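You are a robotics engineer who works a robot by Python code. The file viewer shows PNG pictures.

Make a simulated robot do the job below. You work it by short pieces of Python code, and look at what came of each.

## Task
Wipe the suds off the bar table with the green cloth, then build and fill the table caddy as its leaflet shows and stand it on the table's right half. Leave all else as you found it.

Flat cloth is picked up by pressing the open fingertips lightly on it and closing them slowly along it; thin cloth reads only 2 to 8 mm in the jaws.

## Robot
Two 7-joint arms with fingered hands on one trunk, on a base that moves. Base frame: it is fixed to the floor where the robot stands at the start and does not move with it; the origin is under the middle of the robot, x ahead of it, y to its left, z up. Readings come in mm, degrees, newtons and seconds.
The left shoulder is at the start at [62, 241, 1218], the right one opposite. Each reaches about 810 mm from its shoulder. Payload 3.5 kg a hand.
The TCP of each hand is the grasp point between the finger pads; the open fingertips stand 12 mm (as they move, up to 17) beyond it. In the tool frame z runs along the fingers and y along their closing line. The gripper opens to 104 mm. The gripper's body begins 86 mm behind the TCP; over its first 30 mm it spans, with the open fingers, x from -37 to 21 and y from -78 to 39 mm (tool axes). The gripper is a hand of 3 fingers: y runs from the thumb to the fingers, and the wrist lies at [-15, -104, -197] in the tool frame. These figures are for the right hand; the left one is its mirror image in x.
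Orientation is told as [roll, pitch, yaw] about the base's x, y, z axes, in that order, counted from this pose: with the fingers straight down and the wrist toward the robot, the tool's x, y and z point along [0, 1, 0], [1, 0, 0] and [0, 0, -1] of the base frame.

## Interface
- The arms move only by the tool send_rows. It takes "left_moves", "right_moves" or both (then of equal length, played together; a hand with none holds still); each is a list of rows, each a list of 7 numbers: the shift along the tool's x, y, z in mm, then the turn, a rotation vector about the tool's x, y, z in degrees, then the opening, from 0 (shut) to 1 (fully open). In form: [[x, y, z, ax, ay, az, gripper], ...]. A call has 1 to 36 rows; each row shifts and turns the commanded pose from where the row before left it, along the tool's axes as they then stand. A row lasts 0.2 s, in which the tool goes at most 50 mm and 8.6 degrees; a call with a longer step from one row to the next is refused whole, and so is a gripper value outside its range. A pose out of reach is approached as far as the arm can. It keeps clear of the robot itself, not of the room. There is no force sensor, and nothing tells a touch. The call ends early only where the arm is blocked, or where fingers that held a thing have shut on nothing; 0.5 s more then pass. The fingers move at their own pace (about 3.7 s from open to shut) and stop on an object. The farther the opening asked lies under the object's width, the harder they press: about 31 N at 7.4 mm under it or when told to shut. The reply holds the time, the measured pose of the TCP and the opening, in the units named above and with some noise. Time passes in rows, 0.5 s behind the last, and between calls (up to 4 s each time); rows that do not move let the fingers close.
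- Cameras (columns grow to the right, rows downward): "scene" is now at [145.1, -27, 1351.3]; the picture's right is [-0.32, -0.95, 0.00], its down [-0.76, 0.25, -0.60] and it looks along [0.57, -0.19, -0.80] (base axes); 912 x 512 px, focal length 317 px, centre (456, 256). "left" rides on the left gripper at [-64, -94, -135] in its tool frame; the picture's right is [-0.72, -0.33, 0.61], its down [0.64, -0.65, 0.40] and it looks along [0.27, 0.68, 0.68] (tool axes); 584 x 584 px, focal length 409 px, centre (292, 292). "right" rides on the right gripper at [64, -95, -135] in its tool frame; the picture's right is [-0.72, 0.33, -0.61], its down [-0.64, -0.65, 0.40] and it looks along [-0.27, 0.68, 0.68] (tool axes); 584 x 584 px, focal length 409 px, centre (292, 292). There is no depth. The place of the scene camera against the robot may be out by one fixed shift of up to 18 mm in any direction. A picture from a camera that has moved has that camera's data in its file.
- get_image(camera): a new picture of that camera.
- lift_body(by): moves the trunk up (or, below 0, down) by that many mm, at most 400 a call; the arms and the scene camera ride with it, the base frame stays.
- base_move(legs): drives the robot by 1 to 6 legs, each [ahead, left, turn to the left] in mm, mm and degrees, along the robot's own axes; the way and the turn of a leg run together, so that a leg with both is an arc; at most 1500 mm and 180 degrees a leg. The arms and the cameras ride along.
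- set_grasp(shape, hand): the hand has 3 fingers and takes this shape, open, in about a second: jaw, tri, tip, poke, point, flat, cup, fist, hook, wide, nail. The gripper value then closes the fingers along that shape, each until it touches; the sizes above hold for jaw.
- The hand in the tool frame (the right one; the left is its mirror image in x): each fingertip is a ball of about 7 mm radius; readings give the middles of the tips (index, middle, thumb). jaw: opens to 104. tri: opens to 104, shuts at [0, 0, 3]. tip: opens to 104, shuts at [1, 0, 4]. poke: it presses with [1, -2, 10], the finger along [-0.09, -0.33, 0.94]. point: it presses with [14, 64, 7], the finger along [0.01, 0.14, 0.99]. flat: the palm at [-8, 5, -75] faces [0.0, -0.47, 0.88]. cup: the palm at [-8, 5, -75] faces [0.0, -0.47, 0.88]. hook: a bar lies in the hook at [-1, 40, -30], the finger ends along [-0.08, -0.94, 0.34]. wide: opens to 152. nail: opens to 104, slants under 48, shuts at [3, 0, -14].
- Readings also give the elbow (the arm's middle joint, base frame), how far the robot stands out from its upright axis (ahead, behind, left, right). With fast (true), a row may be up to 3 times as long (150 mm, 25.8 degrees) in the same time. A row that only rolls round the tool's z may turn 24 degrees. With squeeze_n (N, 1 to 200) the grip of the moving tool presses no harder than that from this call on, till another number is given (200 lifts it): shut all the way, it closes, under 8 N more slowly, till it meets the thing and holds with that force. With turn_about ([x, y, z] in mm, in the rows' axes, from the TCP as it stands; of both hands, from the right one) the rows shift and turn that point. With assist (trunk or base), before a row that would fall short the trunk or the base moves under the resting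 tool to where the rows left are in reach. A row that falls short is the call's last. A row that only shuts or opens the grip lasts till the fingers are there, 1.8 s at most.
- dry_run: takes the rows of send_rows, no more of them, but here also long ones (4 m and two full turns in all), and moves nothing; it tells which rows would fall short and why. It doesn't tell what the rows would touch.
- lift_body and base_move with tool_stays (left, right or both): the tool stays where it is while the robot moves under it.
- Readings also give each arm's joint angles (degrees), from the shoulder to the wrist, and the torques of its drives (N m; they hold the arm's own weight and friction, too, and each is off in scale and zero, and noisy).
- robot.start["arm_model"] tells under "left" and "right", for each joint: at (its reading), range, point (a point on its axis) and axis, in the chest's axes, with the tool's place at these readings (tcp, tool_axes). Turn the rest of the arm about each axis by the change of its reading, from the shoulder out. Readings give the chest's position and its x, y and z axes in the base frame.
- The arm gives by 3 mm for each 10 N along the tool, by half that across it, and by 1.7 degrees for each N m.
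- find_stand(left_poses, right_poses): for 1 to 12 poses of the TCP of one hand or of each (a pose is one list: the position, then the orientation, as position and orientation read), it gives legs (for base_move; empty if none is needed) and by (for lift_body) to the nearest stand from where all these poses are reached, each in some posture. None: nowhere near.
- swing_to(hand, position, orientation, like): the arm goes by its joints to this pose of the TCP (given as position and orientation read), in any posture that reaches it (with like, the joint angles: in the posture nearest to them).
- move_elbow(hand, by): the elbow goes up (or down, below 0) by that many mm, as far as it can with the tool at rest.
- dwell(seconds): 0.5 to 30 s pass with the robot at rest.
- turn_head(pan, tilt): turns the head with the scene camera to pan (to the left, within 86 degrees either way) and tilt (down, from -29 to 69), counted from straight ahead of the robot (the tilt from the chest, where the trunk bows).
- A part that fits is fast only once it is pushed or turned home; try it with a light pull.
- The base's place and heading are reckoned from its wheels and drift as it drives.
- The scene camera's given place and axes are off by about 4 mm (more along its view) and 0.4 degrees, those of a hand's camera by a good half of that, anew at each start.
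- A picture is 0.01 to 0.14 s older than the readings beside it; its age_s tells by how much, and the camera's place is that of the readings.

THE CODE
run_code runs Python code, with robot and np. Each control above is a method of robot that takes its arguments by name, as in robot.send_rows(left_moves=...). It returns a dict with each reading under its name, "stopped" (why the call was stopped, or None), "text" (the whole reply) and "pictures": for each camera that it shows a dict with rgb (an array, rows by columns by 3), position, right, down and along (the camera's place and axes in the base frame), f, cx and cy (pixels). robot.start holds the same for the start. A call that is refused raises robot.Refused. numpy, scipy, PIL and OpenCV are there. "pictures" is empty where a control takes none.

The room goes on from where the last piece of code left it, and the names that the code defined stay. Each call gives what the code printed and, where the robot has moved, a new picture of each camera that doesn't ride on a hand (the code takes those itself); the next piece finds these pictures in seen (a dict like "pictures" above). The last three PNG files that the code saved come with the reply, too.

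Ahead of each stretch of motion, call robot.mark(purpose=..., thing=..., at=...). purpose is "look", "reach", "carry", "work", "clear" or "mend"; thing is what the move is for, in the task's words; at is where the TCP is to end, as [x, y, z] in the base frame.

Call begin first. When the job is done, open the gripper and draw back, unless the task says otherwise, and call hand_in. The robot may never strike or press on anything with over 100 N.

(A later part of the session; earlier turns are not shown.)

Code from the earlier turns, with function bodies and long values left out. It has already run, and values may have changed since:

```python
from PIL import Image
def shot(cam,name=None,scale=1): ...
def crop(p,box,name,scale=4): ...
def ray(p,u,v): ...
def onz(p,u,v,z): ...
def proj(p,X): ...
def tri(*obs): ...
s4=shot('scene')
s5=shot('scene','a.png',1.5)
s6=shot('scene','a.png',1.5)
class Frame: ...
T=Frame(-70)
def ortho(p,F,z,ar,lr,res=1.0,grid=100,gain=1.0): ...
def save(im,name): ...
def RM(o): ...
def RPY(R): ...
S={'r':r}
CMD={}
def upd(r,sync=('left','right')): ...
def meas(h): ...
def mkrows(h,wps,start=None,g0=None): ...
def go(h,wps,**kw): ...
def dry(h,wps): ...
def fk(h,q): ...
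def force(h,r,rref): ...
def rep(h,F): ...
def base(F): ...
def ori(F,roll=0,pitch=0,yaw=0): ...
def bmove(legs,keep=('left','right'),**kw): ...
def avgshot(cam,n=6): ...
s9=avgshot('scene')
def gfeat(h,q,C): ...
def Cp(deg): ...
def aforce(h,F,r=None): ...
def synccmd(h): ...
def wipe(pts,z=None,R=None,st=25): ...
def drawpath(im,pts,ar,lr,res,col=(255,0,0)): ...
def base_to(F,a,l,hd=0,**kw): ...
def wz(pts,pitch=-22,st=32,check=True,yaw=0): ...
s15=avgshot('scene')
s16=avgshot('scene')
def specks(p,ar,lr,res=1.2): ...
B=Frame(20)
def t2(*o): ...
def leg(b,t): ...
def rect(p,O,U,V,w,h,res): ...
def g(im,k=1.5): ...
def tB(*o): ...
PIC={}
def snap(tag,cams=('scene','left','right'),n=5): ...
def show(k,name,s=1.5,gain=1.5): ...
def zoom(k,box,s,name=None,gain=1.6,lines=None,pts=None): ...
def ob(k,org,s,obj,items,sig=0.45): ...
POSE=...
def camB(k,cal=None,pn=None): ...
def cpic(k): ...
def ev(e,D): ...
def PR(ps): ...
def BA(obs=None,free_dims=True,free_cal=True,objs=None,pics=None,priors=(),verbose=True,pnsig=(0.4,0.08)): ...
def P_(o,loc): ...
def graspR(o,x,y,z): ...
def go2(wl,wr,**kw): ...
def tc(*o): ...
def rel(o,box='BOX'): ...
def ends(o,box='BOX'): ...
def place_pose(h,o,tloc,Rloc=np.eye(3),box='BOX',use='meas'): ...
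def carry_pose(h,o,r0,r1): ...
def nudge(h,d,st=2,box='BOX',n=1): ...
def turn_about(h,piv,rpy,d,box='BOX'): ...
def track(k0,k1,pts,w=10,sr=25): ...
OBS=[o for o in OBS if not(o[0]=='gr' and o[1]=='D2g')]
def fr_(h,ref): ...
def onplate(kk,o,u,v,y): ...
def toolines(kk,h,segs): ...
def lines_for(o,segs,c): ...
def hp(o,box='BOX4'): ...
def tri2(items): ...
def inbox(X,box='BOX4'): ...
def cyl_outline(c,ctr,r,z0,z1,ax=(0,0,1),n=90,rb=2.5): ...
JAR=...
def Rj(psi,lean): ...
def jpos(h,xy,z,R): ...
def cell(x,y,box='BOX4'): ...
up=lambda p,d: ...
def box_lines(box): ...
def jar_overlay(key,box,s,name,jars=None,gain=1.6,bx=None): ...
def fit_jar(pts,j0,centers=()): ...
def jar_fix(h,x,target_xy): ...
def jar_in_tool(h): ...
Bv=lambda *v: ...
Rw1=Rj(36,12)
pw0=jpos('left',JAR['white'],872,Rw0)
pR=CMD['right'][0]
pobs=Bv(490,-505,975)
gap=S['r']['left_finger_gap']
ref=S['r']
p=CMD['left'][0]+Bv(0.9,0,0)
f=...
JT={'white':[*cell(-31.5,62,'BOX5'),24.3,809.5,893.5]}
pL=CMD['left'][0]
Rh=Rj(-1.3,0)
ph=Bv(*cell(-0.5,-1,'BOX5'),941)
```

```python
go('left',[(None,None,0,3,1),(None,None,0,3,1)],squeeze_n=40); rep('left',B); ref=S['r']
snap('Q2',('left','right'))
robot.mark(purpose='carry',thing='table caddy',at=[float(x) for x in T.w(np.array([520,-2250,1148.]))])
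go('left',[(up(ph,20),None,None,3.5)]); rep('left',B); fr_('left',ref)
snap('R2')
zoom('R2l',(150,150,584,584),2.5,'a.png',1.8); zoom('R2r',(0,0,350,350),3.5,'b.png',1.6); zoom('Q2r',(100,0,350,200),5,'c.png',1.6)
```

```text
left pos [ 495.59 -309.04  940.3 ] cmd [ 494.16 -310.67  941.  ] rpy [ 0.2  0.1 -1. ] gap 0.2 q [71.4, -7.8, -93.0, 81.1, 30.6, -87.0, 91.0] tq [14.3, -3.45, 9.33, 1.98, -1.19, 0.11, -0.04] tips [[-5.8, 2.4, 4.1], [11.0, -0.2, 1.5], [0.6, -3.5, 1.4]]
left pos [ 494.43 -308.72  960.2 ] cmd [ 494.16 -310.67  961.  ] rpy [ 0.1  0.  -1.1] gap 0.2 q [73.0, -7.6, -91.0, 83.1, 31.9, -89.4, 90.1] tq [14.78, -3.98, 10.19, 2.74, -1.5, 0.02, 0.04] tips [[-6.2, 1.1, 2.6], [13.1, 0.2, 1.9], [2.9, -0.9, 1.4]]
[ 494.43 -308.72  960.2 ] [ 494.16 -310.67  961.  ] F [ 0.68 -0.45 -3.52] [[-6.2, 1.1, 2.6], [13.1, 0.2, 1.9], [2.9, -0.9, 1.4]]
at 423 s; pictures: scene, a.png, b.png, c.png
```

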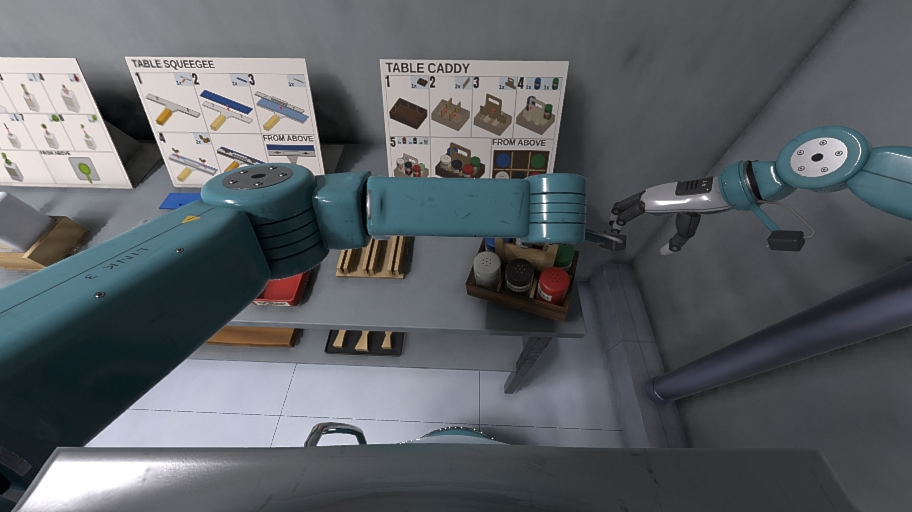

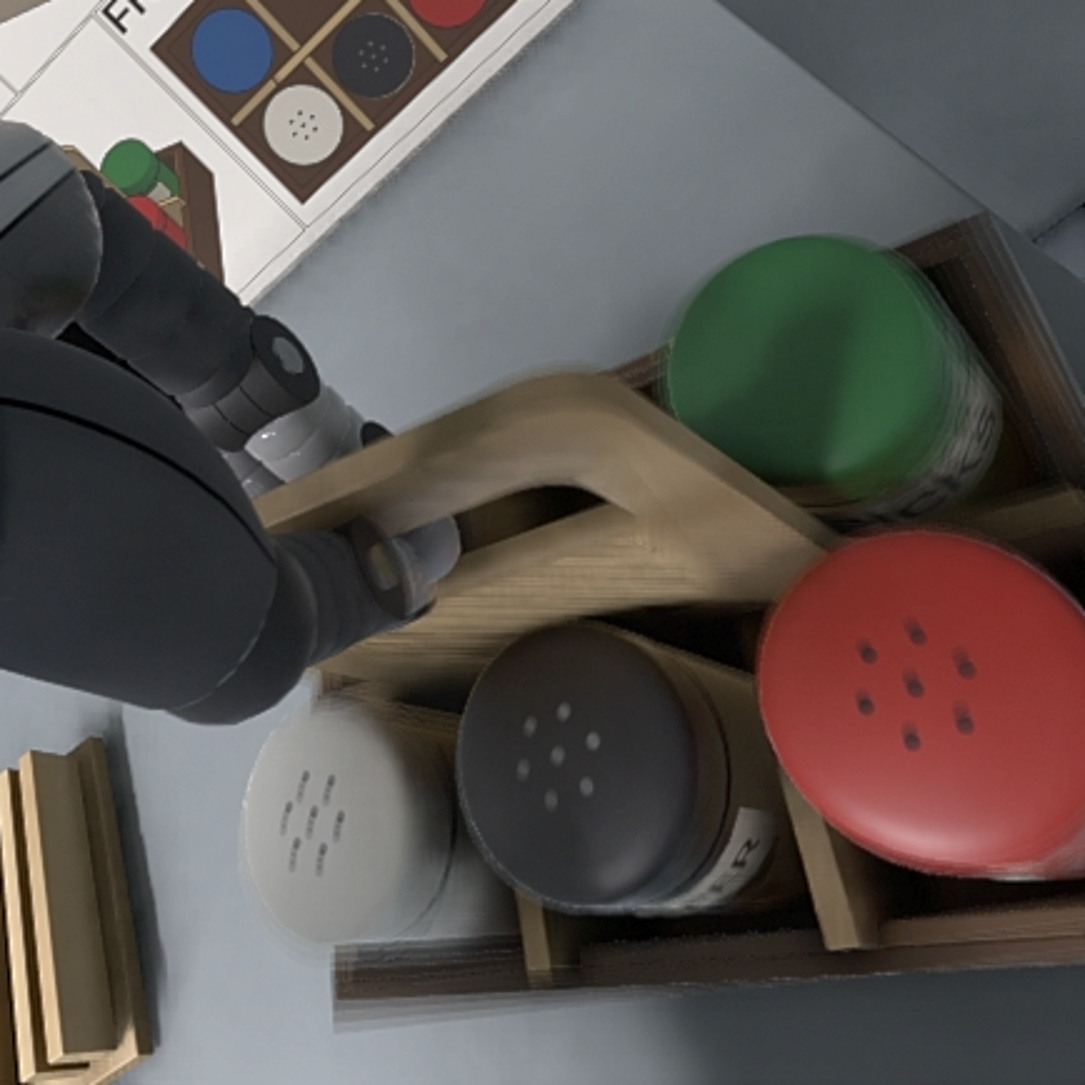

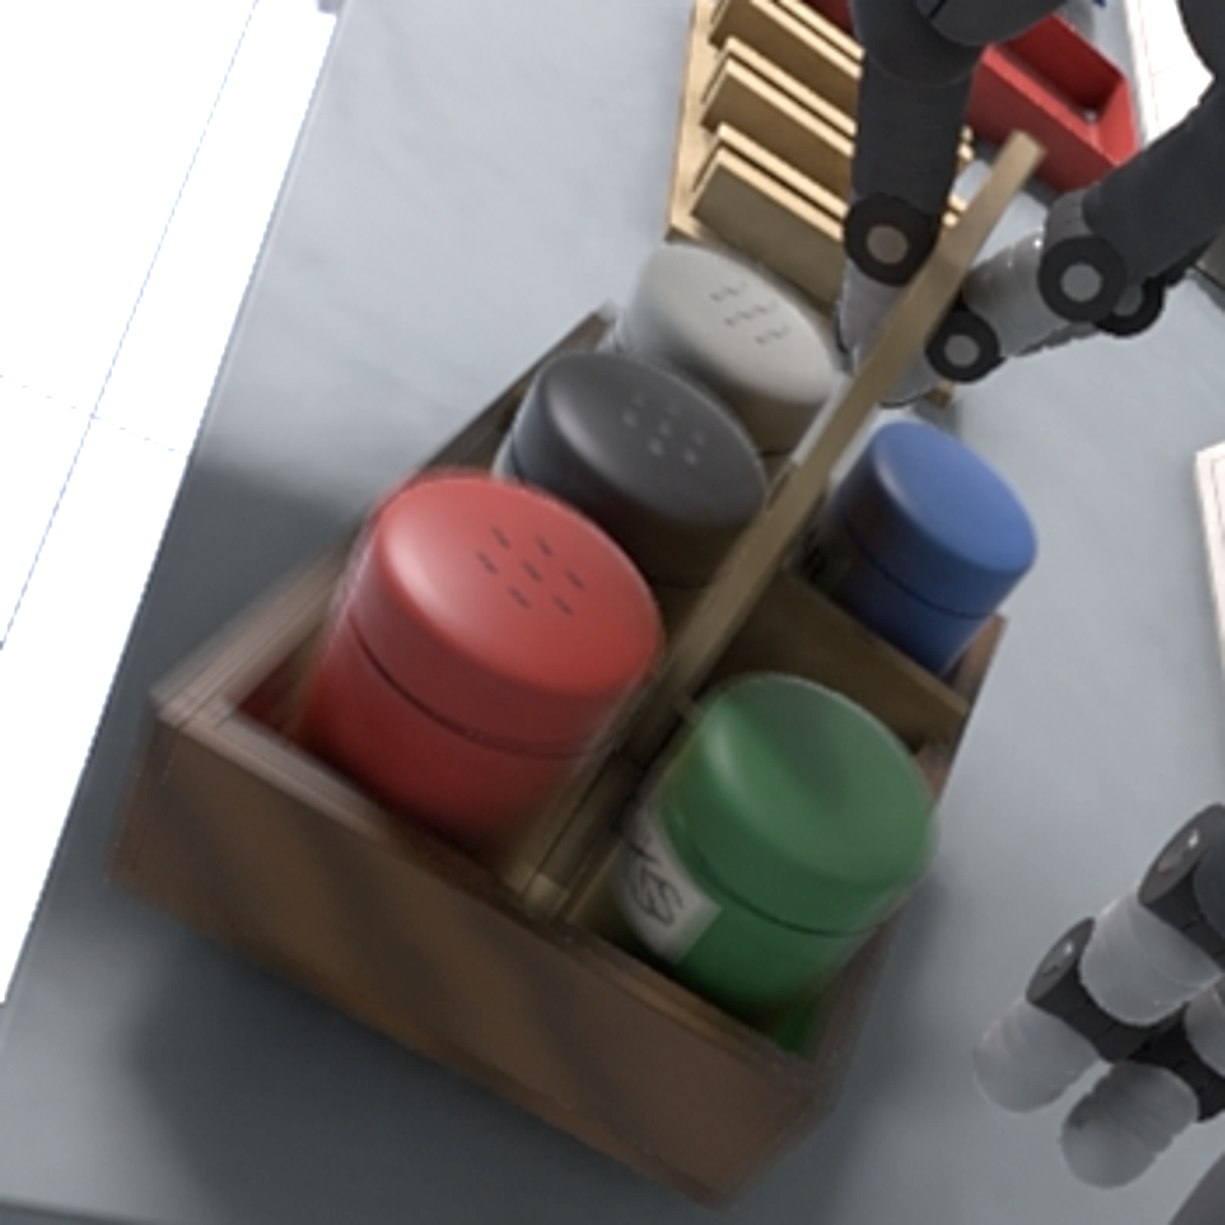

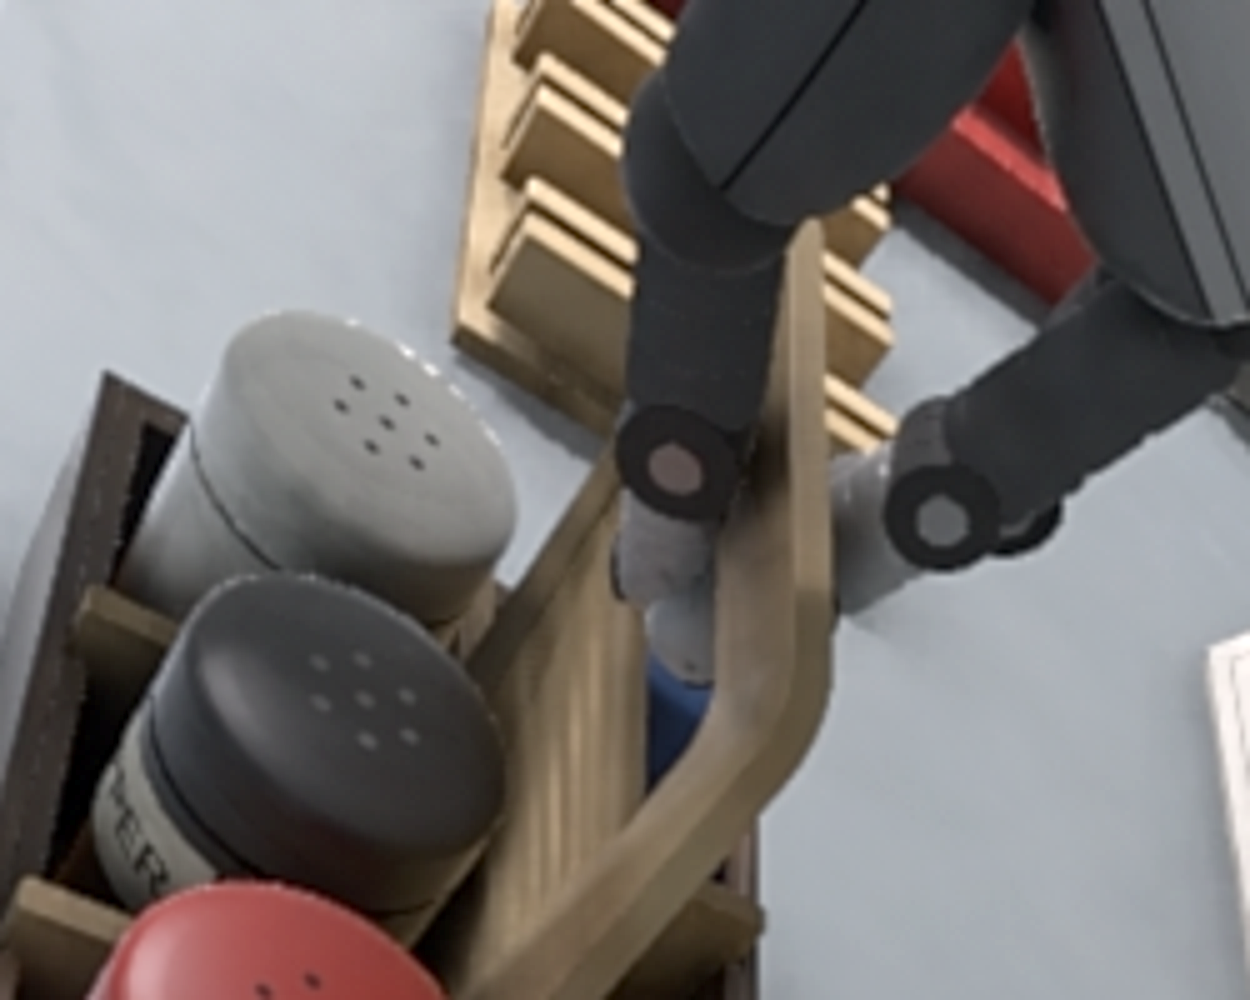

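```python
snap('S2',n=1)
zoom('S2l',(150,150,584,584),2.5,'a.png',1.8); zoom('S2r',(0,0,350,400),3.5,'b.png',1.6); zoom('S2s',(420,190,640,350),6,'c.png',1.8)
r=robot.get_image(camera='left'); print([k for k in r]); print(r.get('clock'),r.get('left_fingertips'))
```

```text
['stopped', 'text', 'taken', 'pictures']
None None
at 428 s; pictures: a.png, b.png, c.png
```

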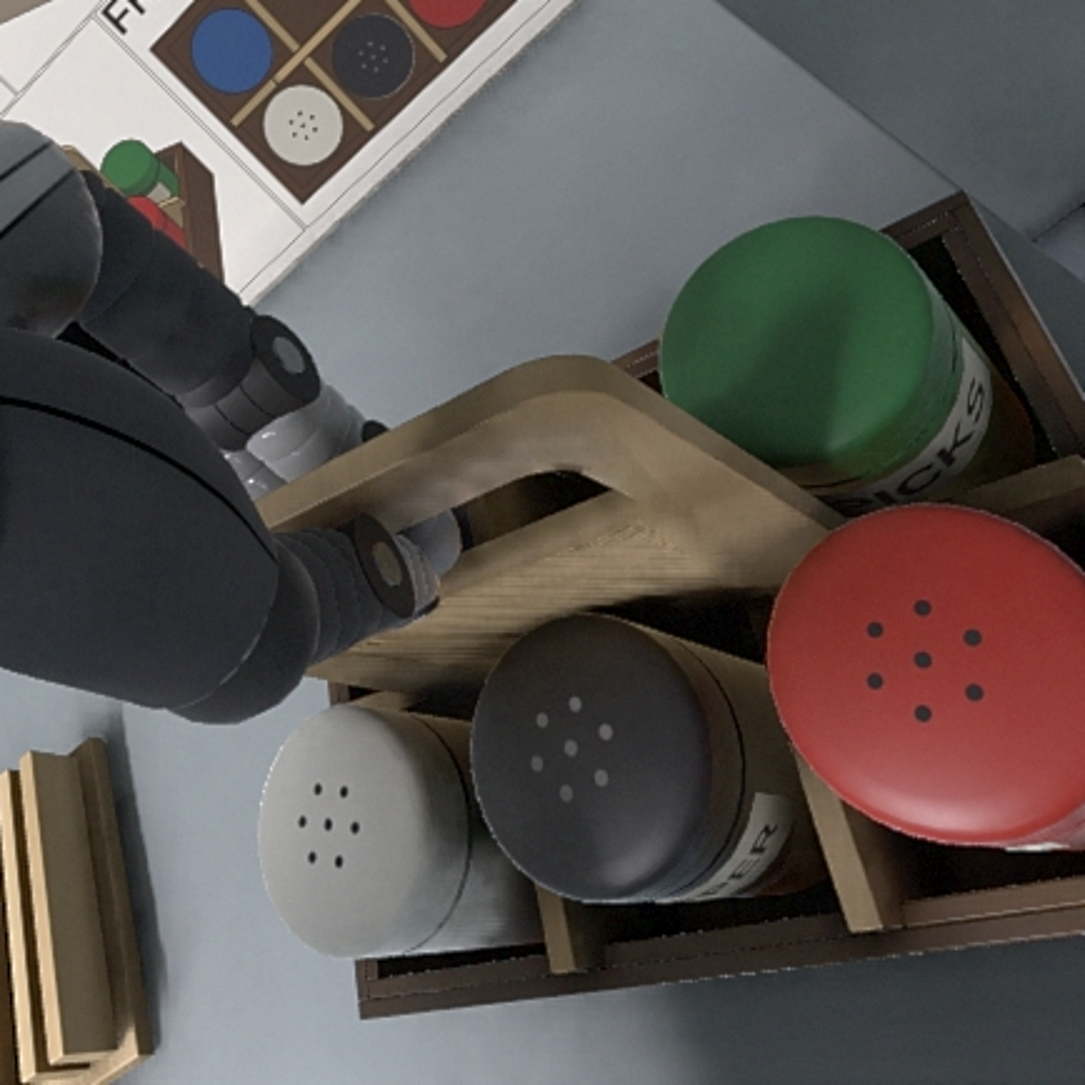

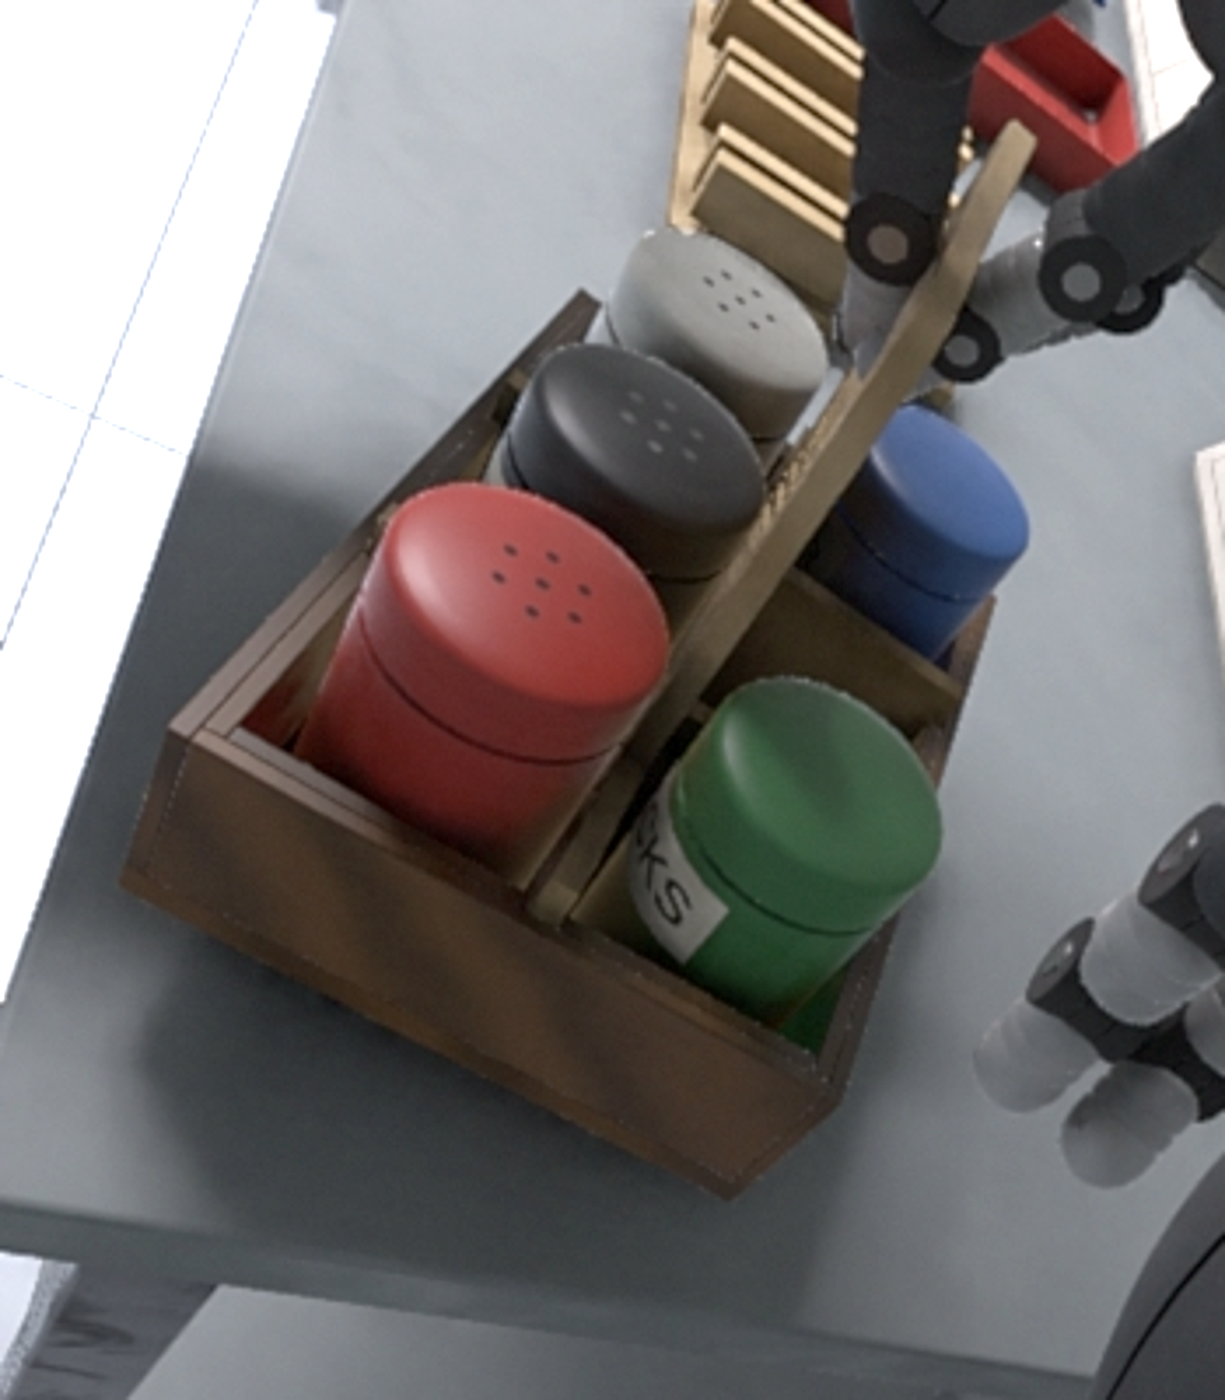

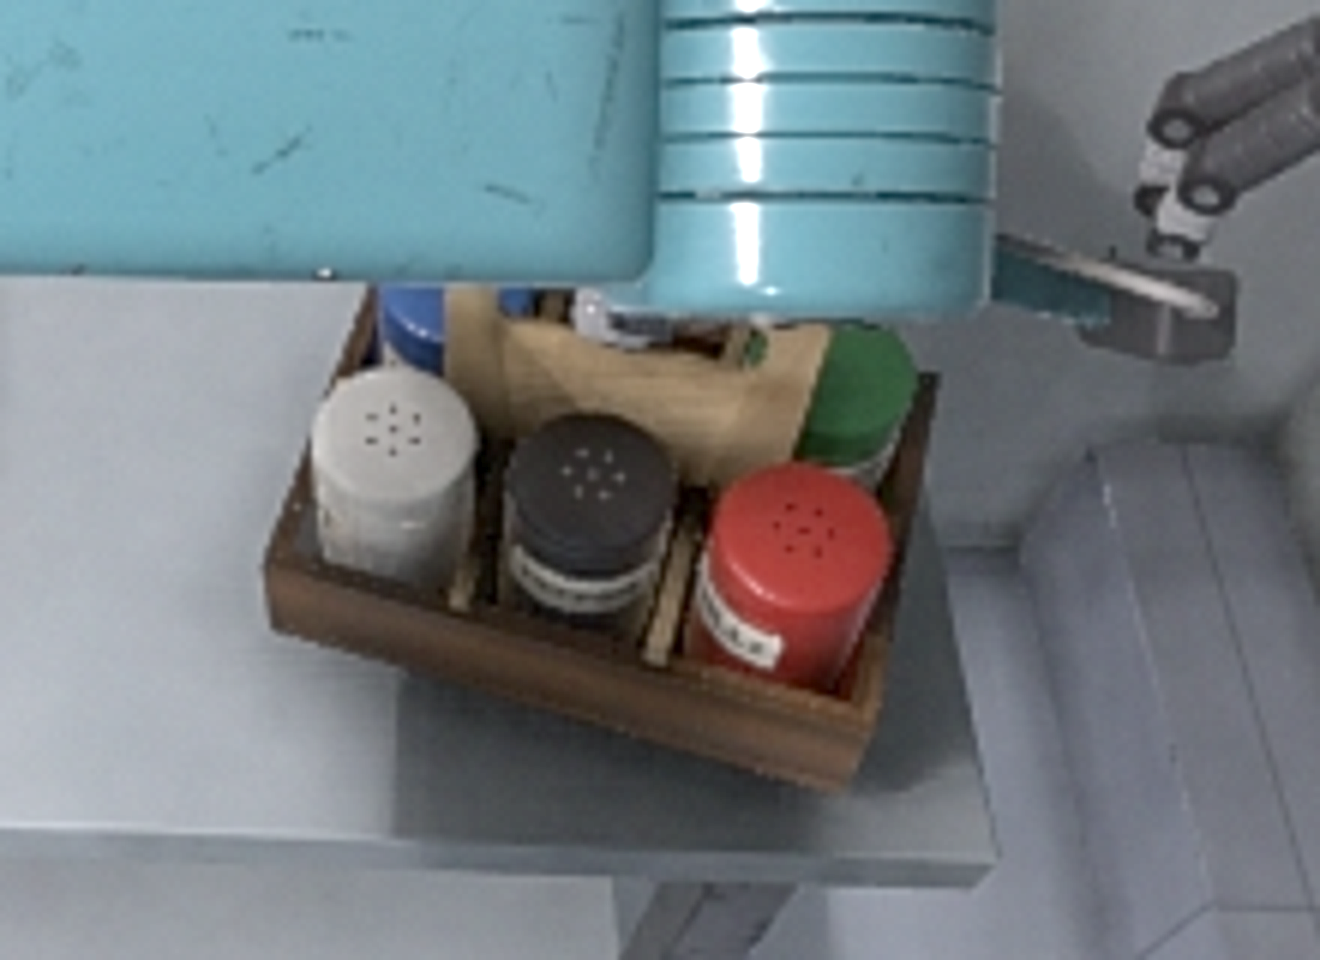

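```python
n3=len(OBS); POSE['CAD']=np.array([485,-310,875,0,8,-17.])
ob('S2r',(0,0),3.5,'CAD',[('-W,-L,0',170,727),('-W,L,0',583,287),('W,-L,0',842,1104),('W,L,0',997,598),('-W,-L,-H',119,881),('W,-L,-H',731,1198),('-W+t,-L+t,0',240,724),('W-t,-L+t,0',815,1054)])
ob('S2l',(150,150),2.5,'CAD',[('W,-L,0',965,191),('-W,L,0',360,1019),('W-t,-L+t,0',942,236),('-W+t,L-t,0',377,978)])
ob('S2s',(420,190),6,'CAD',[('-W,L,0',261,567),('-W,-L,0',876,728),('W,-L,0',940,375),('-W,-L,-H',847,792),('-W,L,-H',270,630)])
BA(obs=OBS[n3:],free_dims=False,free_cal=False)
print('bar bottom',P_('CAD',[-0.5,0,100.4]),'corners z',[round(P_('CAD',[x*67.7,y*97.7,-49.1])[2],1) for x in(-1,1) for y in(-1,1)])
c=cpic('S2r'); print('shoulder px',proj(c,np.array([P_('CAD',[-3.3,-93,10.8]),P_('CAD',[2.3,-93,10.8])]))*3.5)
print('weight',B.l(force('left',S['r'],PIC['sl']['r'])))
snap('T2',n=1); zoom('T2r',(80,180,250,330),7,'b.png',2.2); zoom('T2l',(200,250,400,450),6,'a.png',2.4)
```

```text
rms px 0.3569728021477645
P CAD [ 499.02 -319.7   870.55   -4.05   -2.42  -19.63] +- [0.4  0.4  0.42 0.13 0.18 0.08]
N S2l [ 0.14  0.06 -0.25 -0.05  0.03 -0.06] +- [0.36 0.35 0.36 0.07 0.07 0.07]
N S2r [ 0.09  0.02  0.11 -0.02  0.03  0.03] +- [0.35 0.36 0.35 0.06 0.07 0.07]
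N S2s [-0.09 -0.07  0.08  0.05 -0.04  0.03] +- [0.38 0.38 0.4  0.05 0.05 0.08]
bar bottom [ 496.95 -311.43  970.59] corners z [np.float64(825.7), np.float64(811.9), np.float64(831.4), np.float64(817.6)]
shoulder px [[550.24 873.13]
 [577.87 889.24]]
weight [ 0.76 -0.56 -8.58]
at 429 s; pictures: b.png, a.png
```

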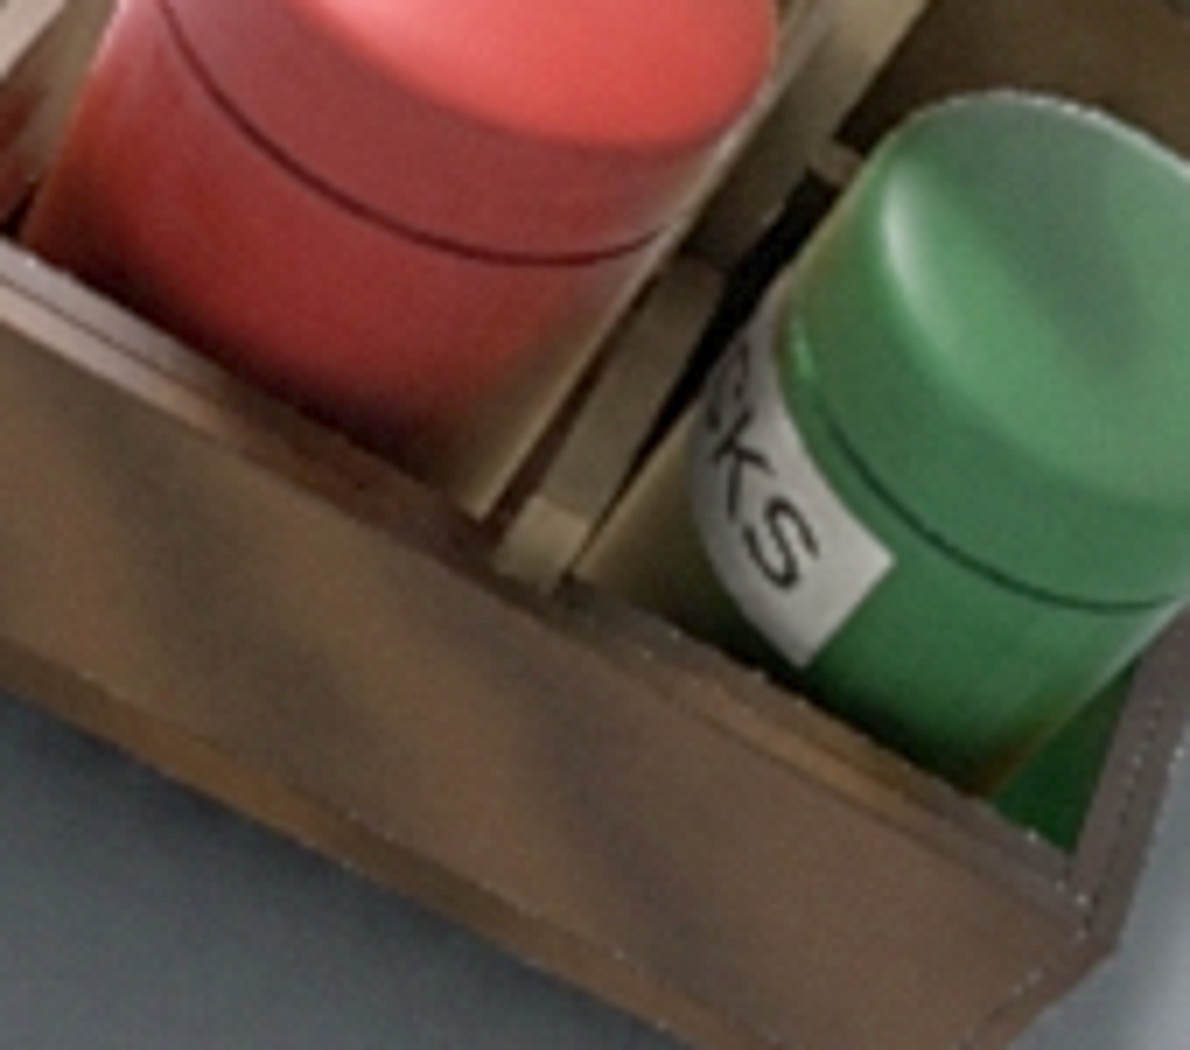

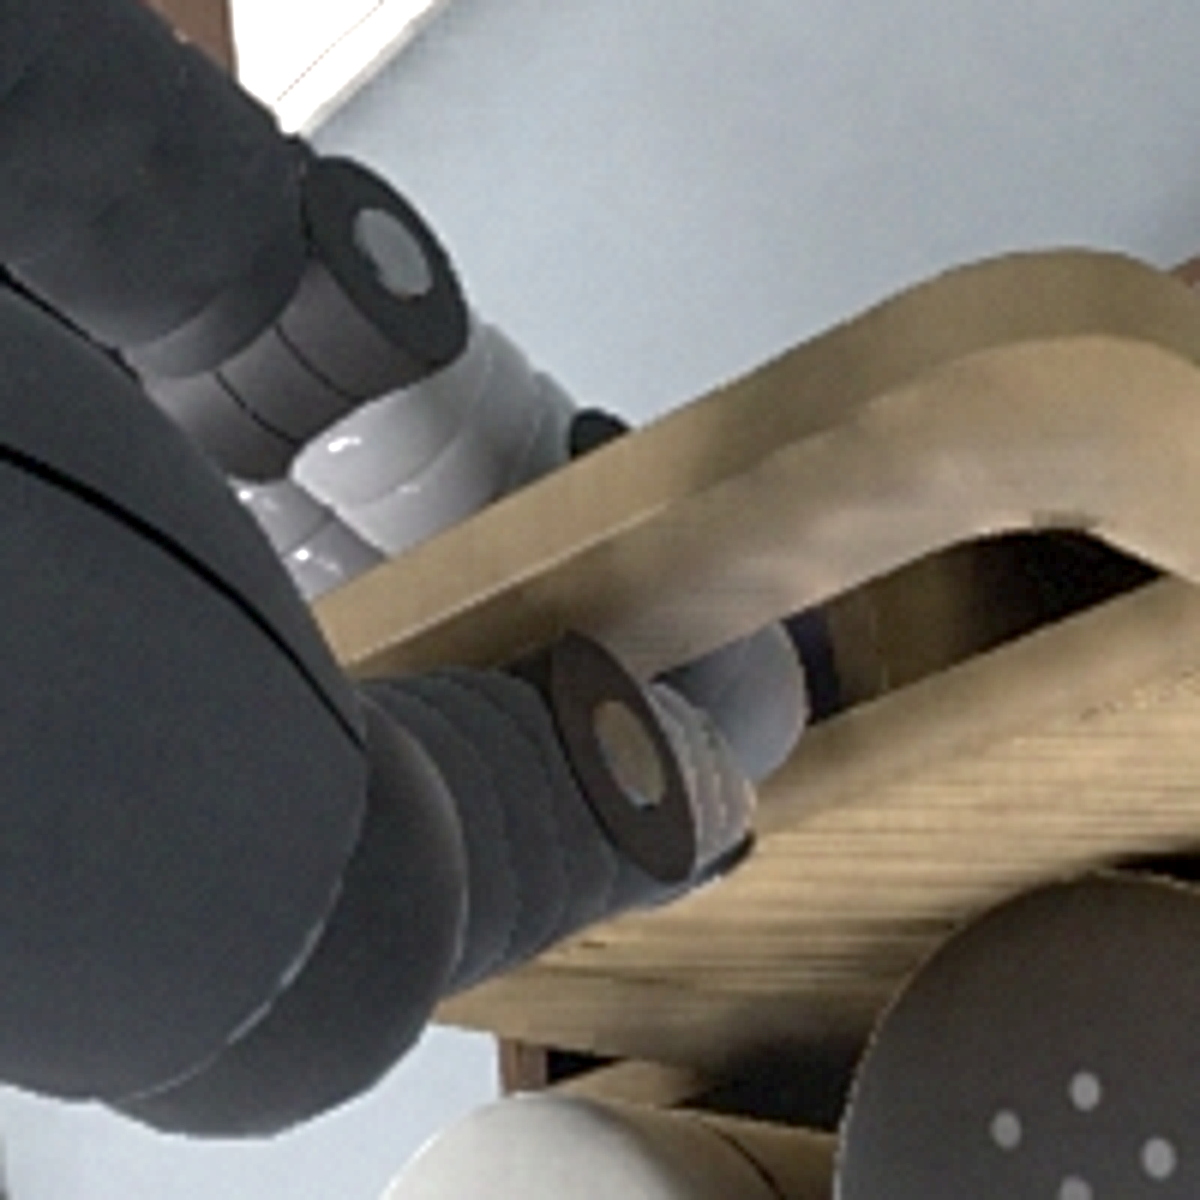

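```python
G_=dict(globals()); L_=[]
def scan(n,v,d=0):
    if isinstance(v,dict):
        if 'rgb' in v and v['rgb'].shape[1]==912: L_.append((n,v))
        elif d<2 and n not in('PIC','G_'):
            for k_,x in v.items(): scan(n+'.'+str(k_),x,d+1)
    elif isinstance(v,(list,tuple)) and d<1 and len(v)<30 and n!='L_':
        for i,x in enumerate(v): scan(f'{n}[{i}]',x,d+1)
for n_,v in G_.items():
    if not n_.startswith('__'): scan(n_,v)
for i,(n_,v) in enumerate(L_):
    al=T.l(np.array(v['along'])); print(i,n_,T.l(np.array(v['position'])).round(),round(np.degrees(np.arctan2(al[1],al[0]))),round(np.degrees(np.arcsin(-al[2]))))
```

```text
0 seen.scene [ 187.  174. 1409.] 90 56
1 s0 [  75.  127. 1351.] 52 53
2 s1 [ -12.  154. 1372.] 110 40
3 s2 [ -78.  105. 1400.] 156 25
4 s3 [ 125.   31. 1391.] -16 30
5 s [  149. -1701.  1515.] 0 45
6 s4 [ 110.  -11. 1592.] -16 30
7 s5 [ -88. -188. 1592.] -84 30
8 s6 [    7. -1191.  1687.] 0 45
9 s7 [  153. -1254.  1516.] 0 45
10 s8 [  149. -1701.  1515.] 0 45
11 s9 [  149. -2603.  1515.] 1 45
12 s10 [  149. -2603.  1515.] 1 45
13 q [  90.  245. 1408.] 90 56
14 s11 [  168. -2602.  1425.] 1 45
15 s12 [  168. -2602.  1424.] 1 45
16 s13 [  168. -2602.  1425.] 1 45
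17 s14 [  172. -2187.  1425.] 1 45
18 s15 [  191. -2289.  1425.] 0 45
19 s16 [  195. -1783.  1425.] 0 45
20 s17 [  193. -1594.  1425.] 0 45
21 s18 [  184. -1340.  1425.] 0 45
22 s19 [  183. -1342.  1425.] 0 45
23 s20 [  185. -1341.  1425.] 0 45
24 sT [  185. -1340.  1425.] 0 45
25 b1 [ 109.  179. 1408.] 90 56
at 429 s; pictures: none, as the robot has not moved
```

```python
big=lambda ims: np.array(Image.fromarray(np.vstack([x['rgb'] for x in ims])).resize((1368,768*len(ims)),Image.BICUBIC))
save(big([s4,s5]),'a.png'); save(big([s6,s9]),'b.png'); save(big([s15,s16]),'c.png')
```

```text
at 429 s; pictures: a.png, b.png, c.png
```

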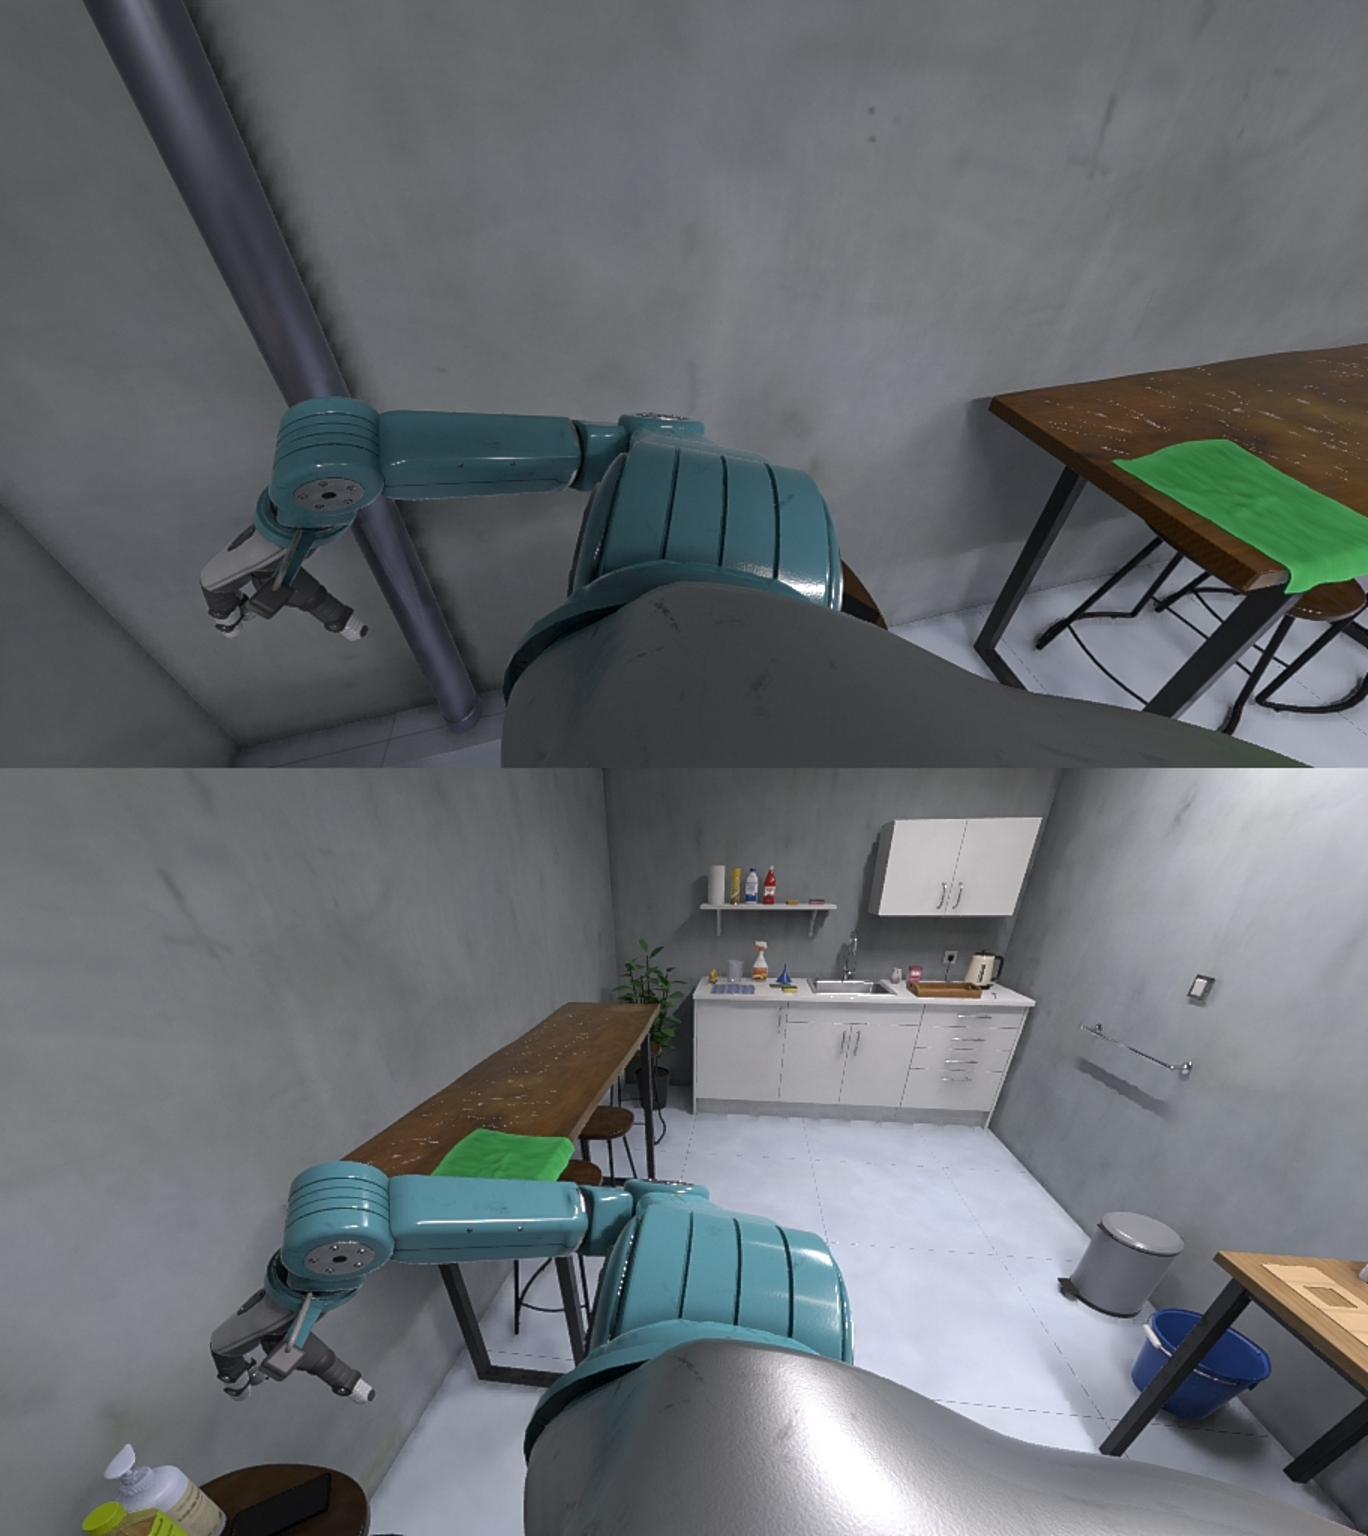

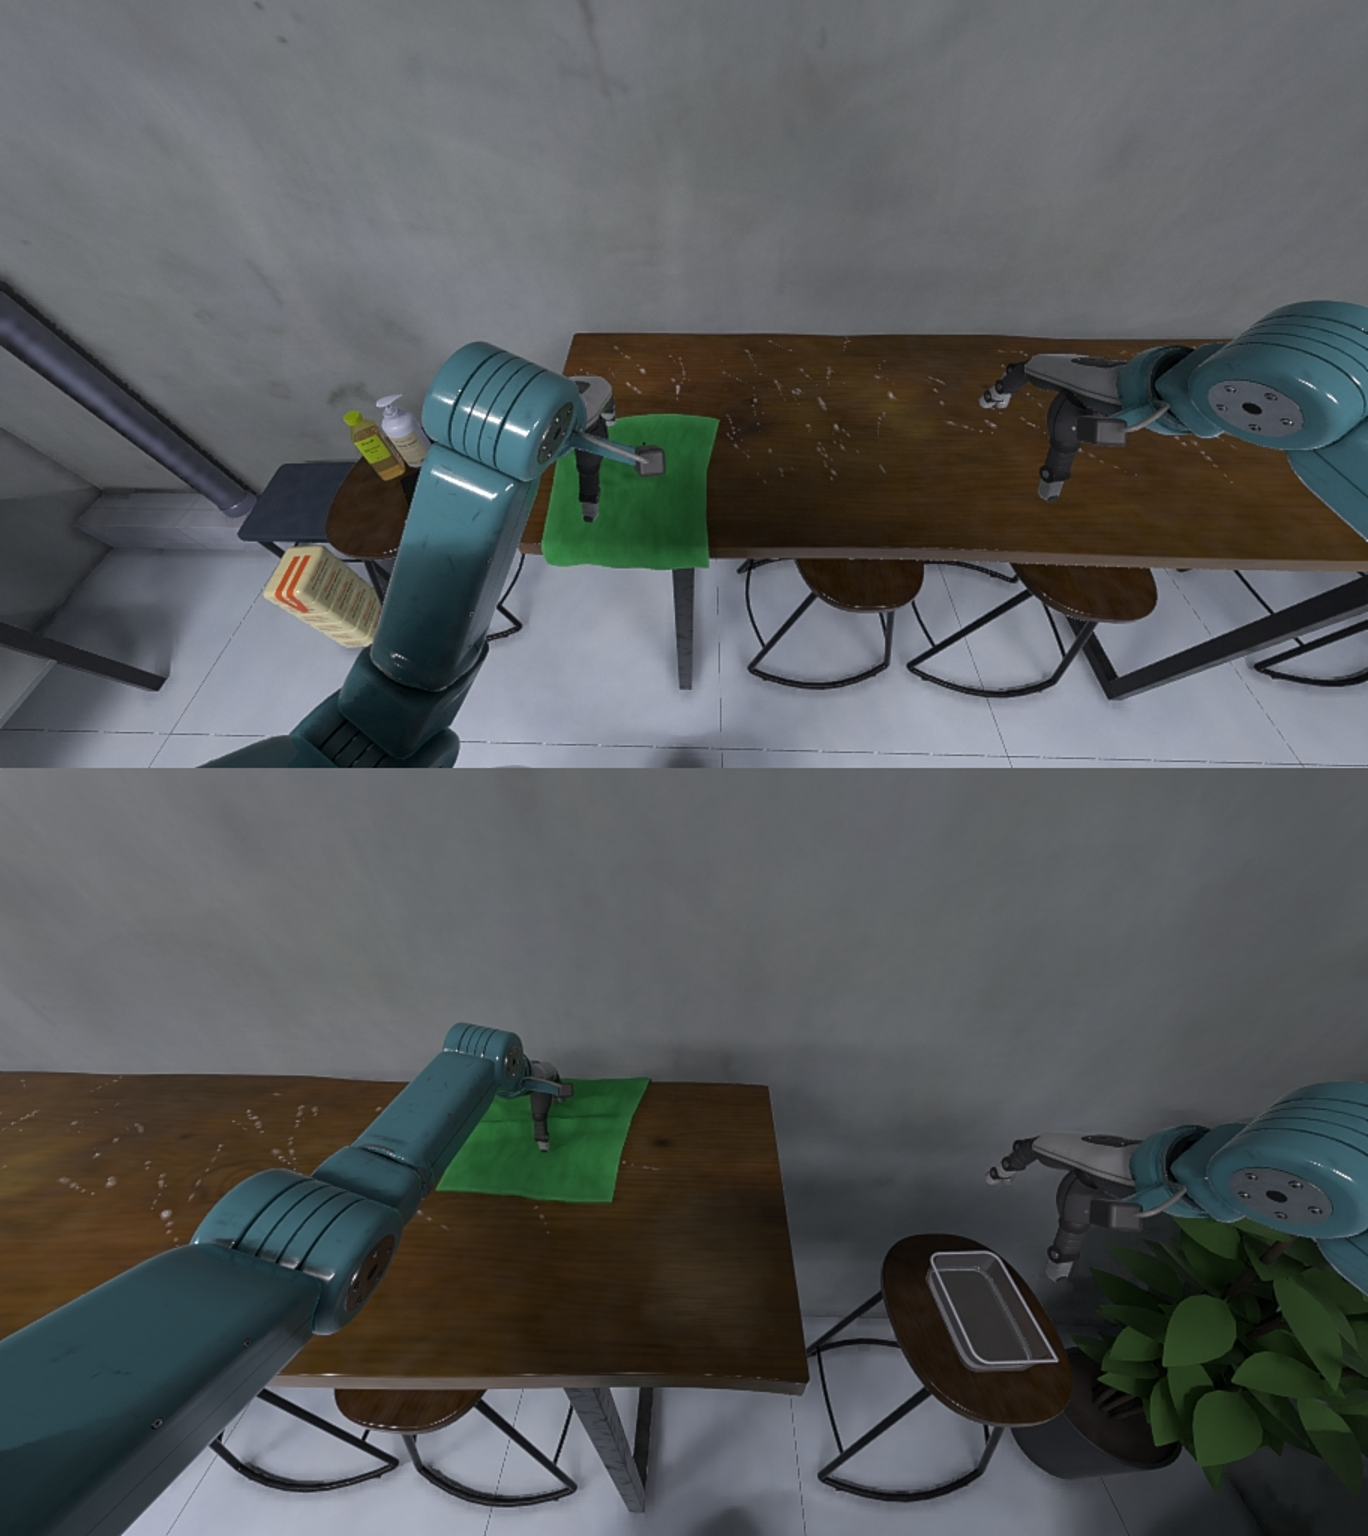

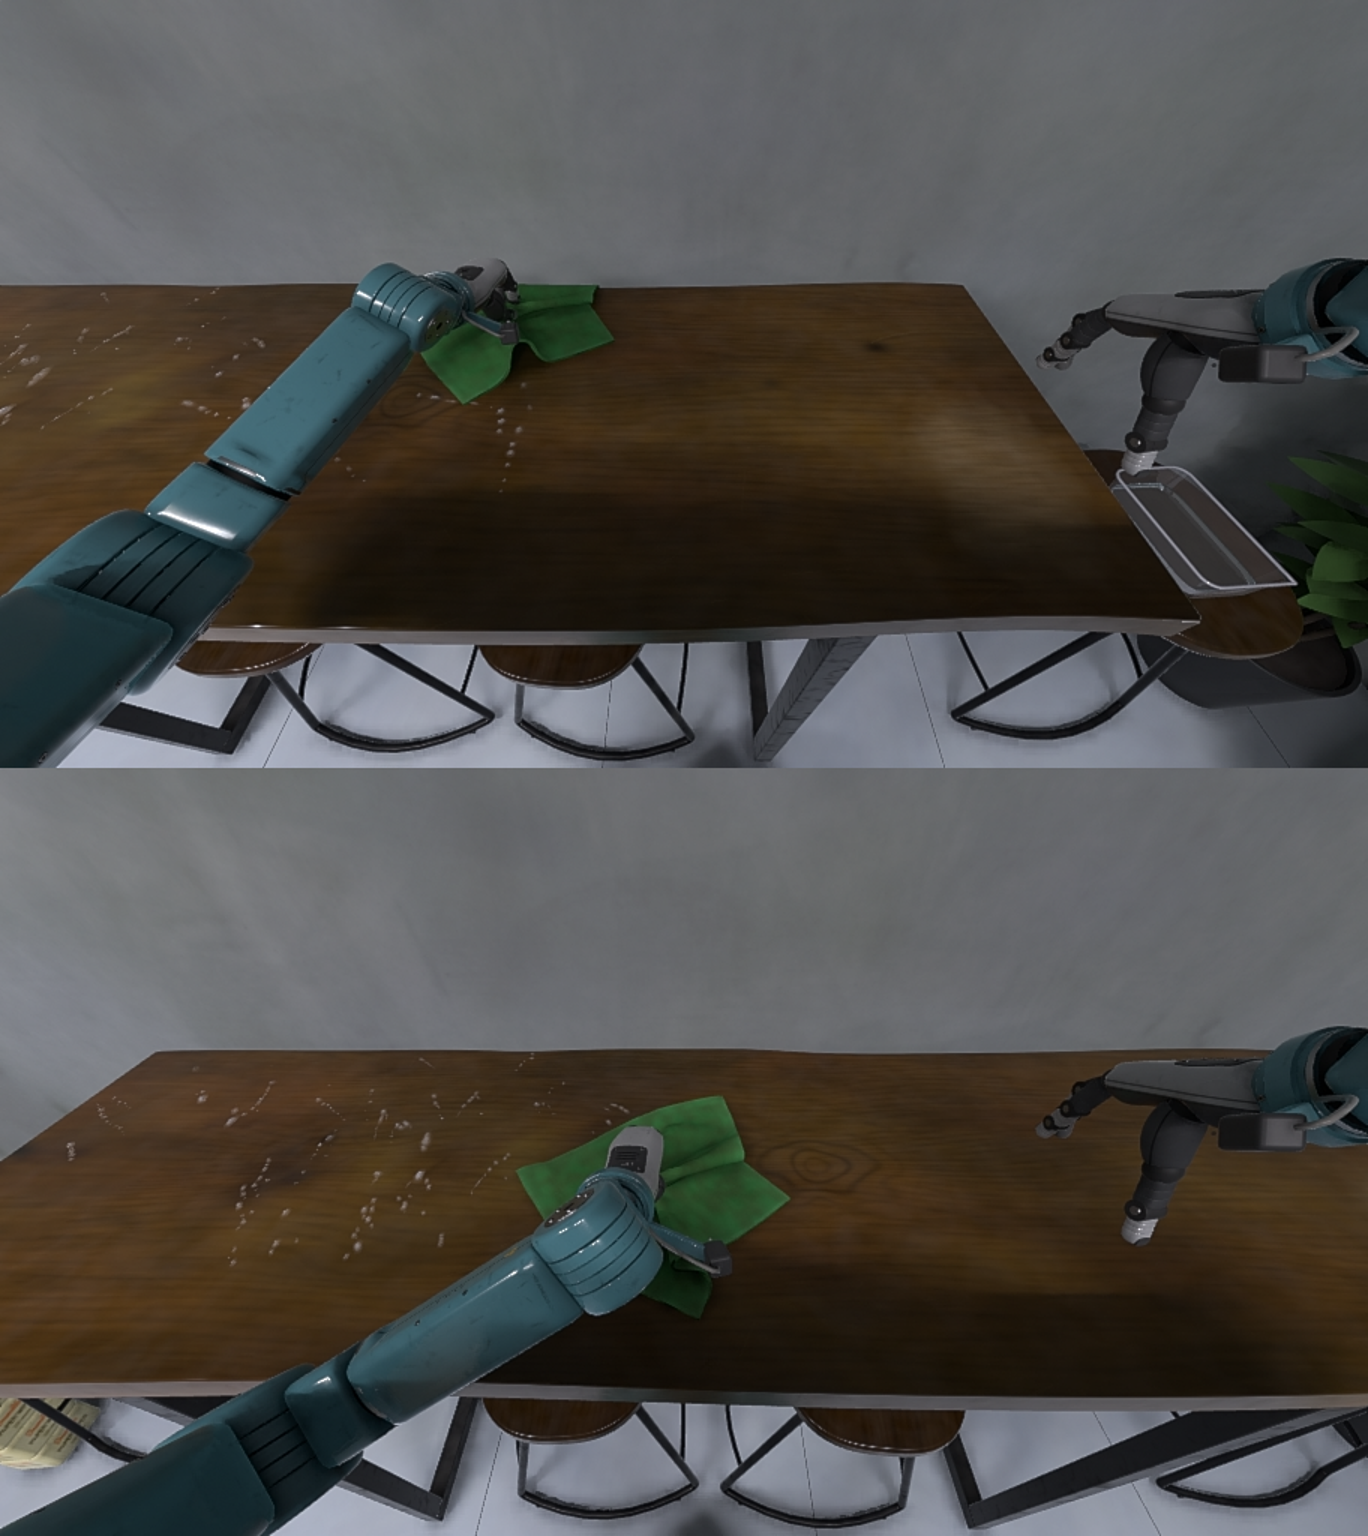

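```python
robot.mark(purpose='carry',thing='table caddy',at=[float(x) for x in T.w(np.array([560,-2280,1143.]))])
r=upd(robot.lift_body(by=250)); rep('left',B); print(r['clock'],r['stands out'],B.l(r['chest position']))
snap('U2',n=1); zoom('U2l',(150,150,584,584),2,'a.png',1.8); zoom('U2r',(0,0,400,400),2.5,'b.png',1.6)
```

```text
left pos [ 495.54 -309.77 1211.1 ] cmd [ 495.54 -309.77 1211.1 ] rpy [ 0.2  0.1 -1.2] gap 0.2 q [47.0, -13.6, -63.5, 77.1, 3.3, -93.1, 63.3] tq [14.8, -7.25, 5.89, 6.42, -1.19, 0.42, 0.04] tips [[-7.6, 2.4, 4.8], [8.0, 1.5, 1.4], [-0.7, -1.6, 1.3]]
433.2 [496.0, 240.0, 304.0, 575.0] [  48.51 -187.18 1531.2 ]
at 433 s; pictures: scene, a.png, b.png
```

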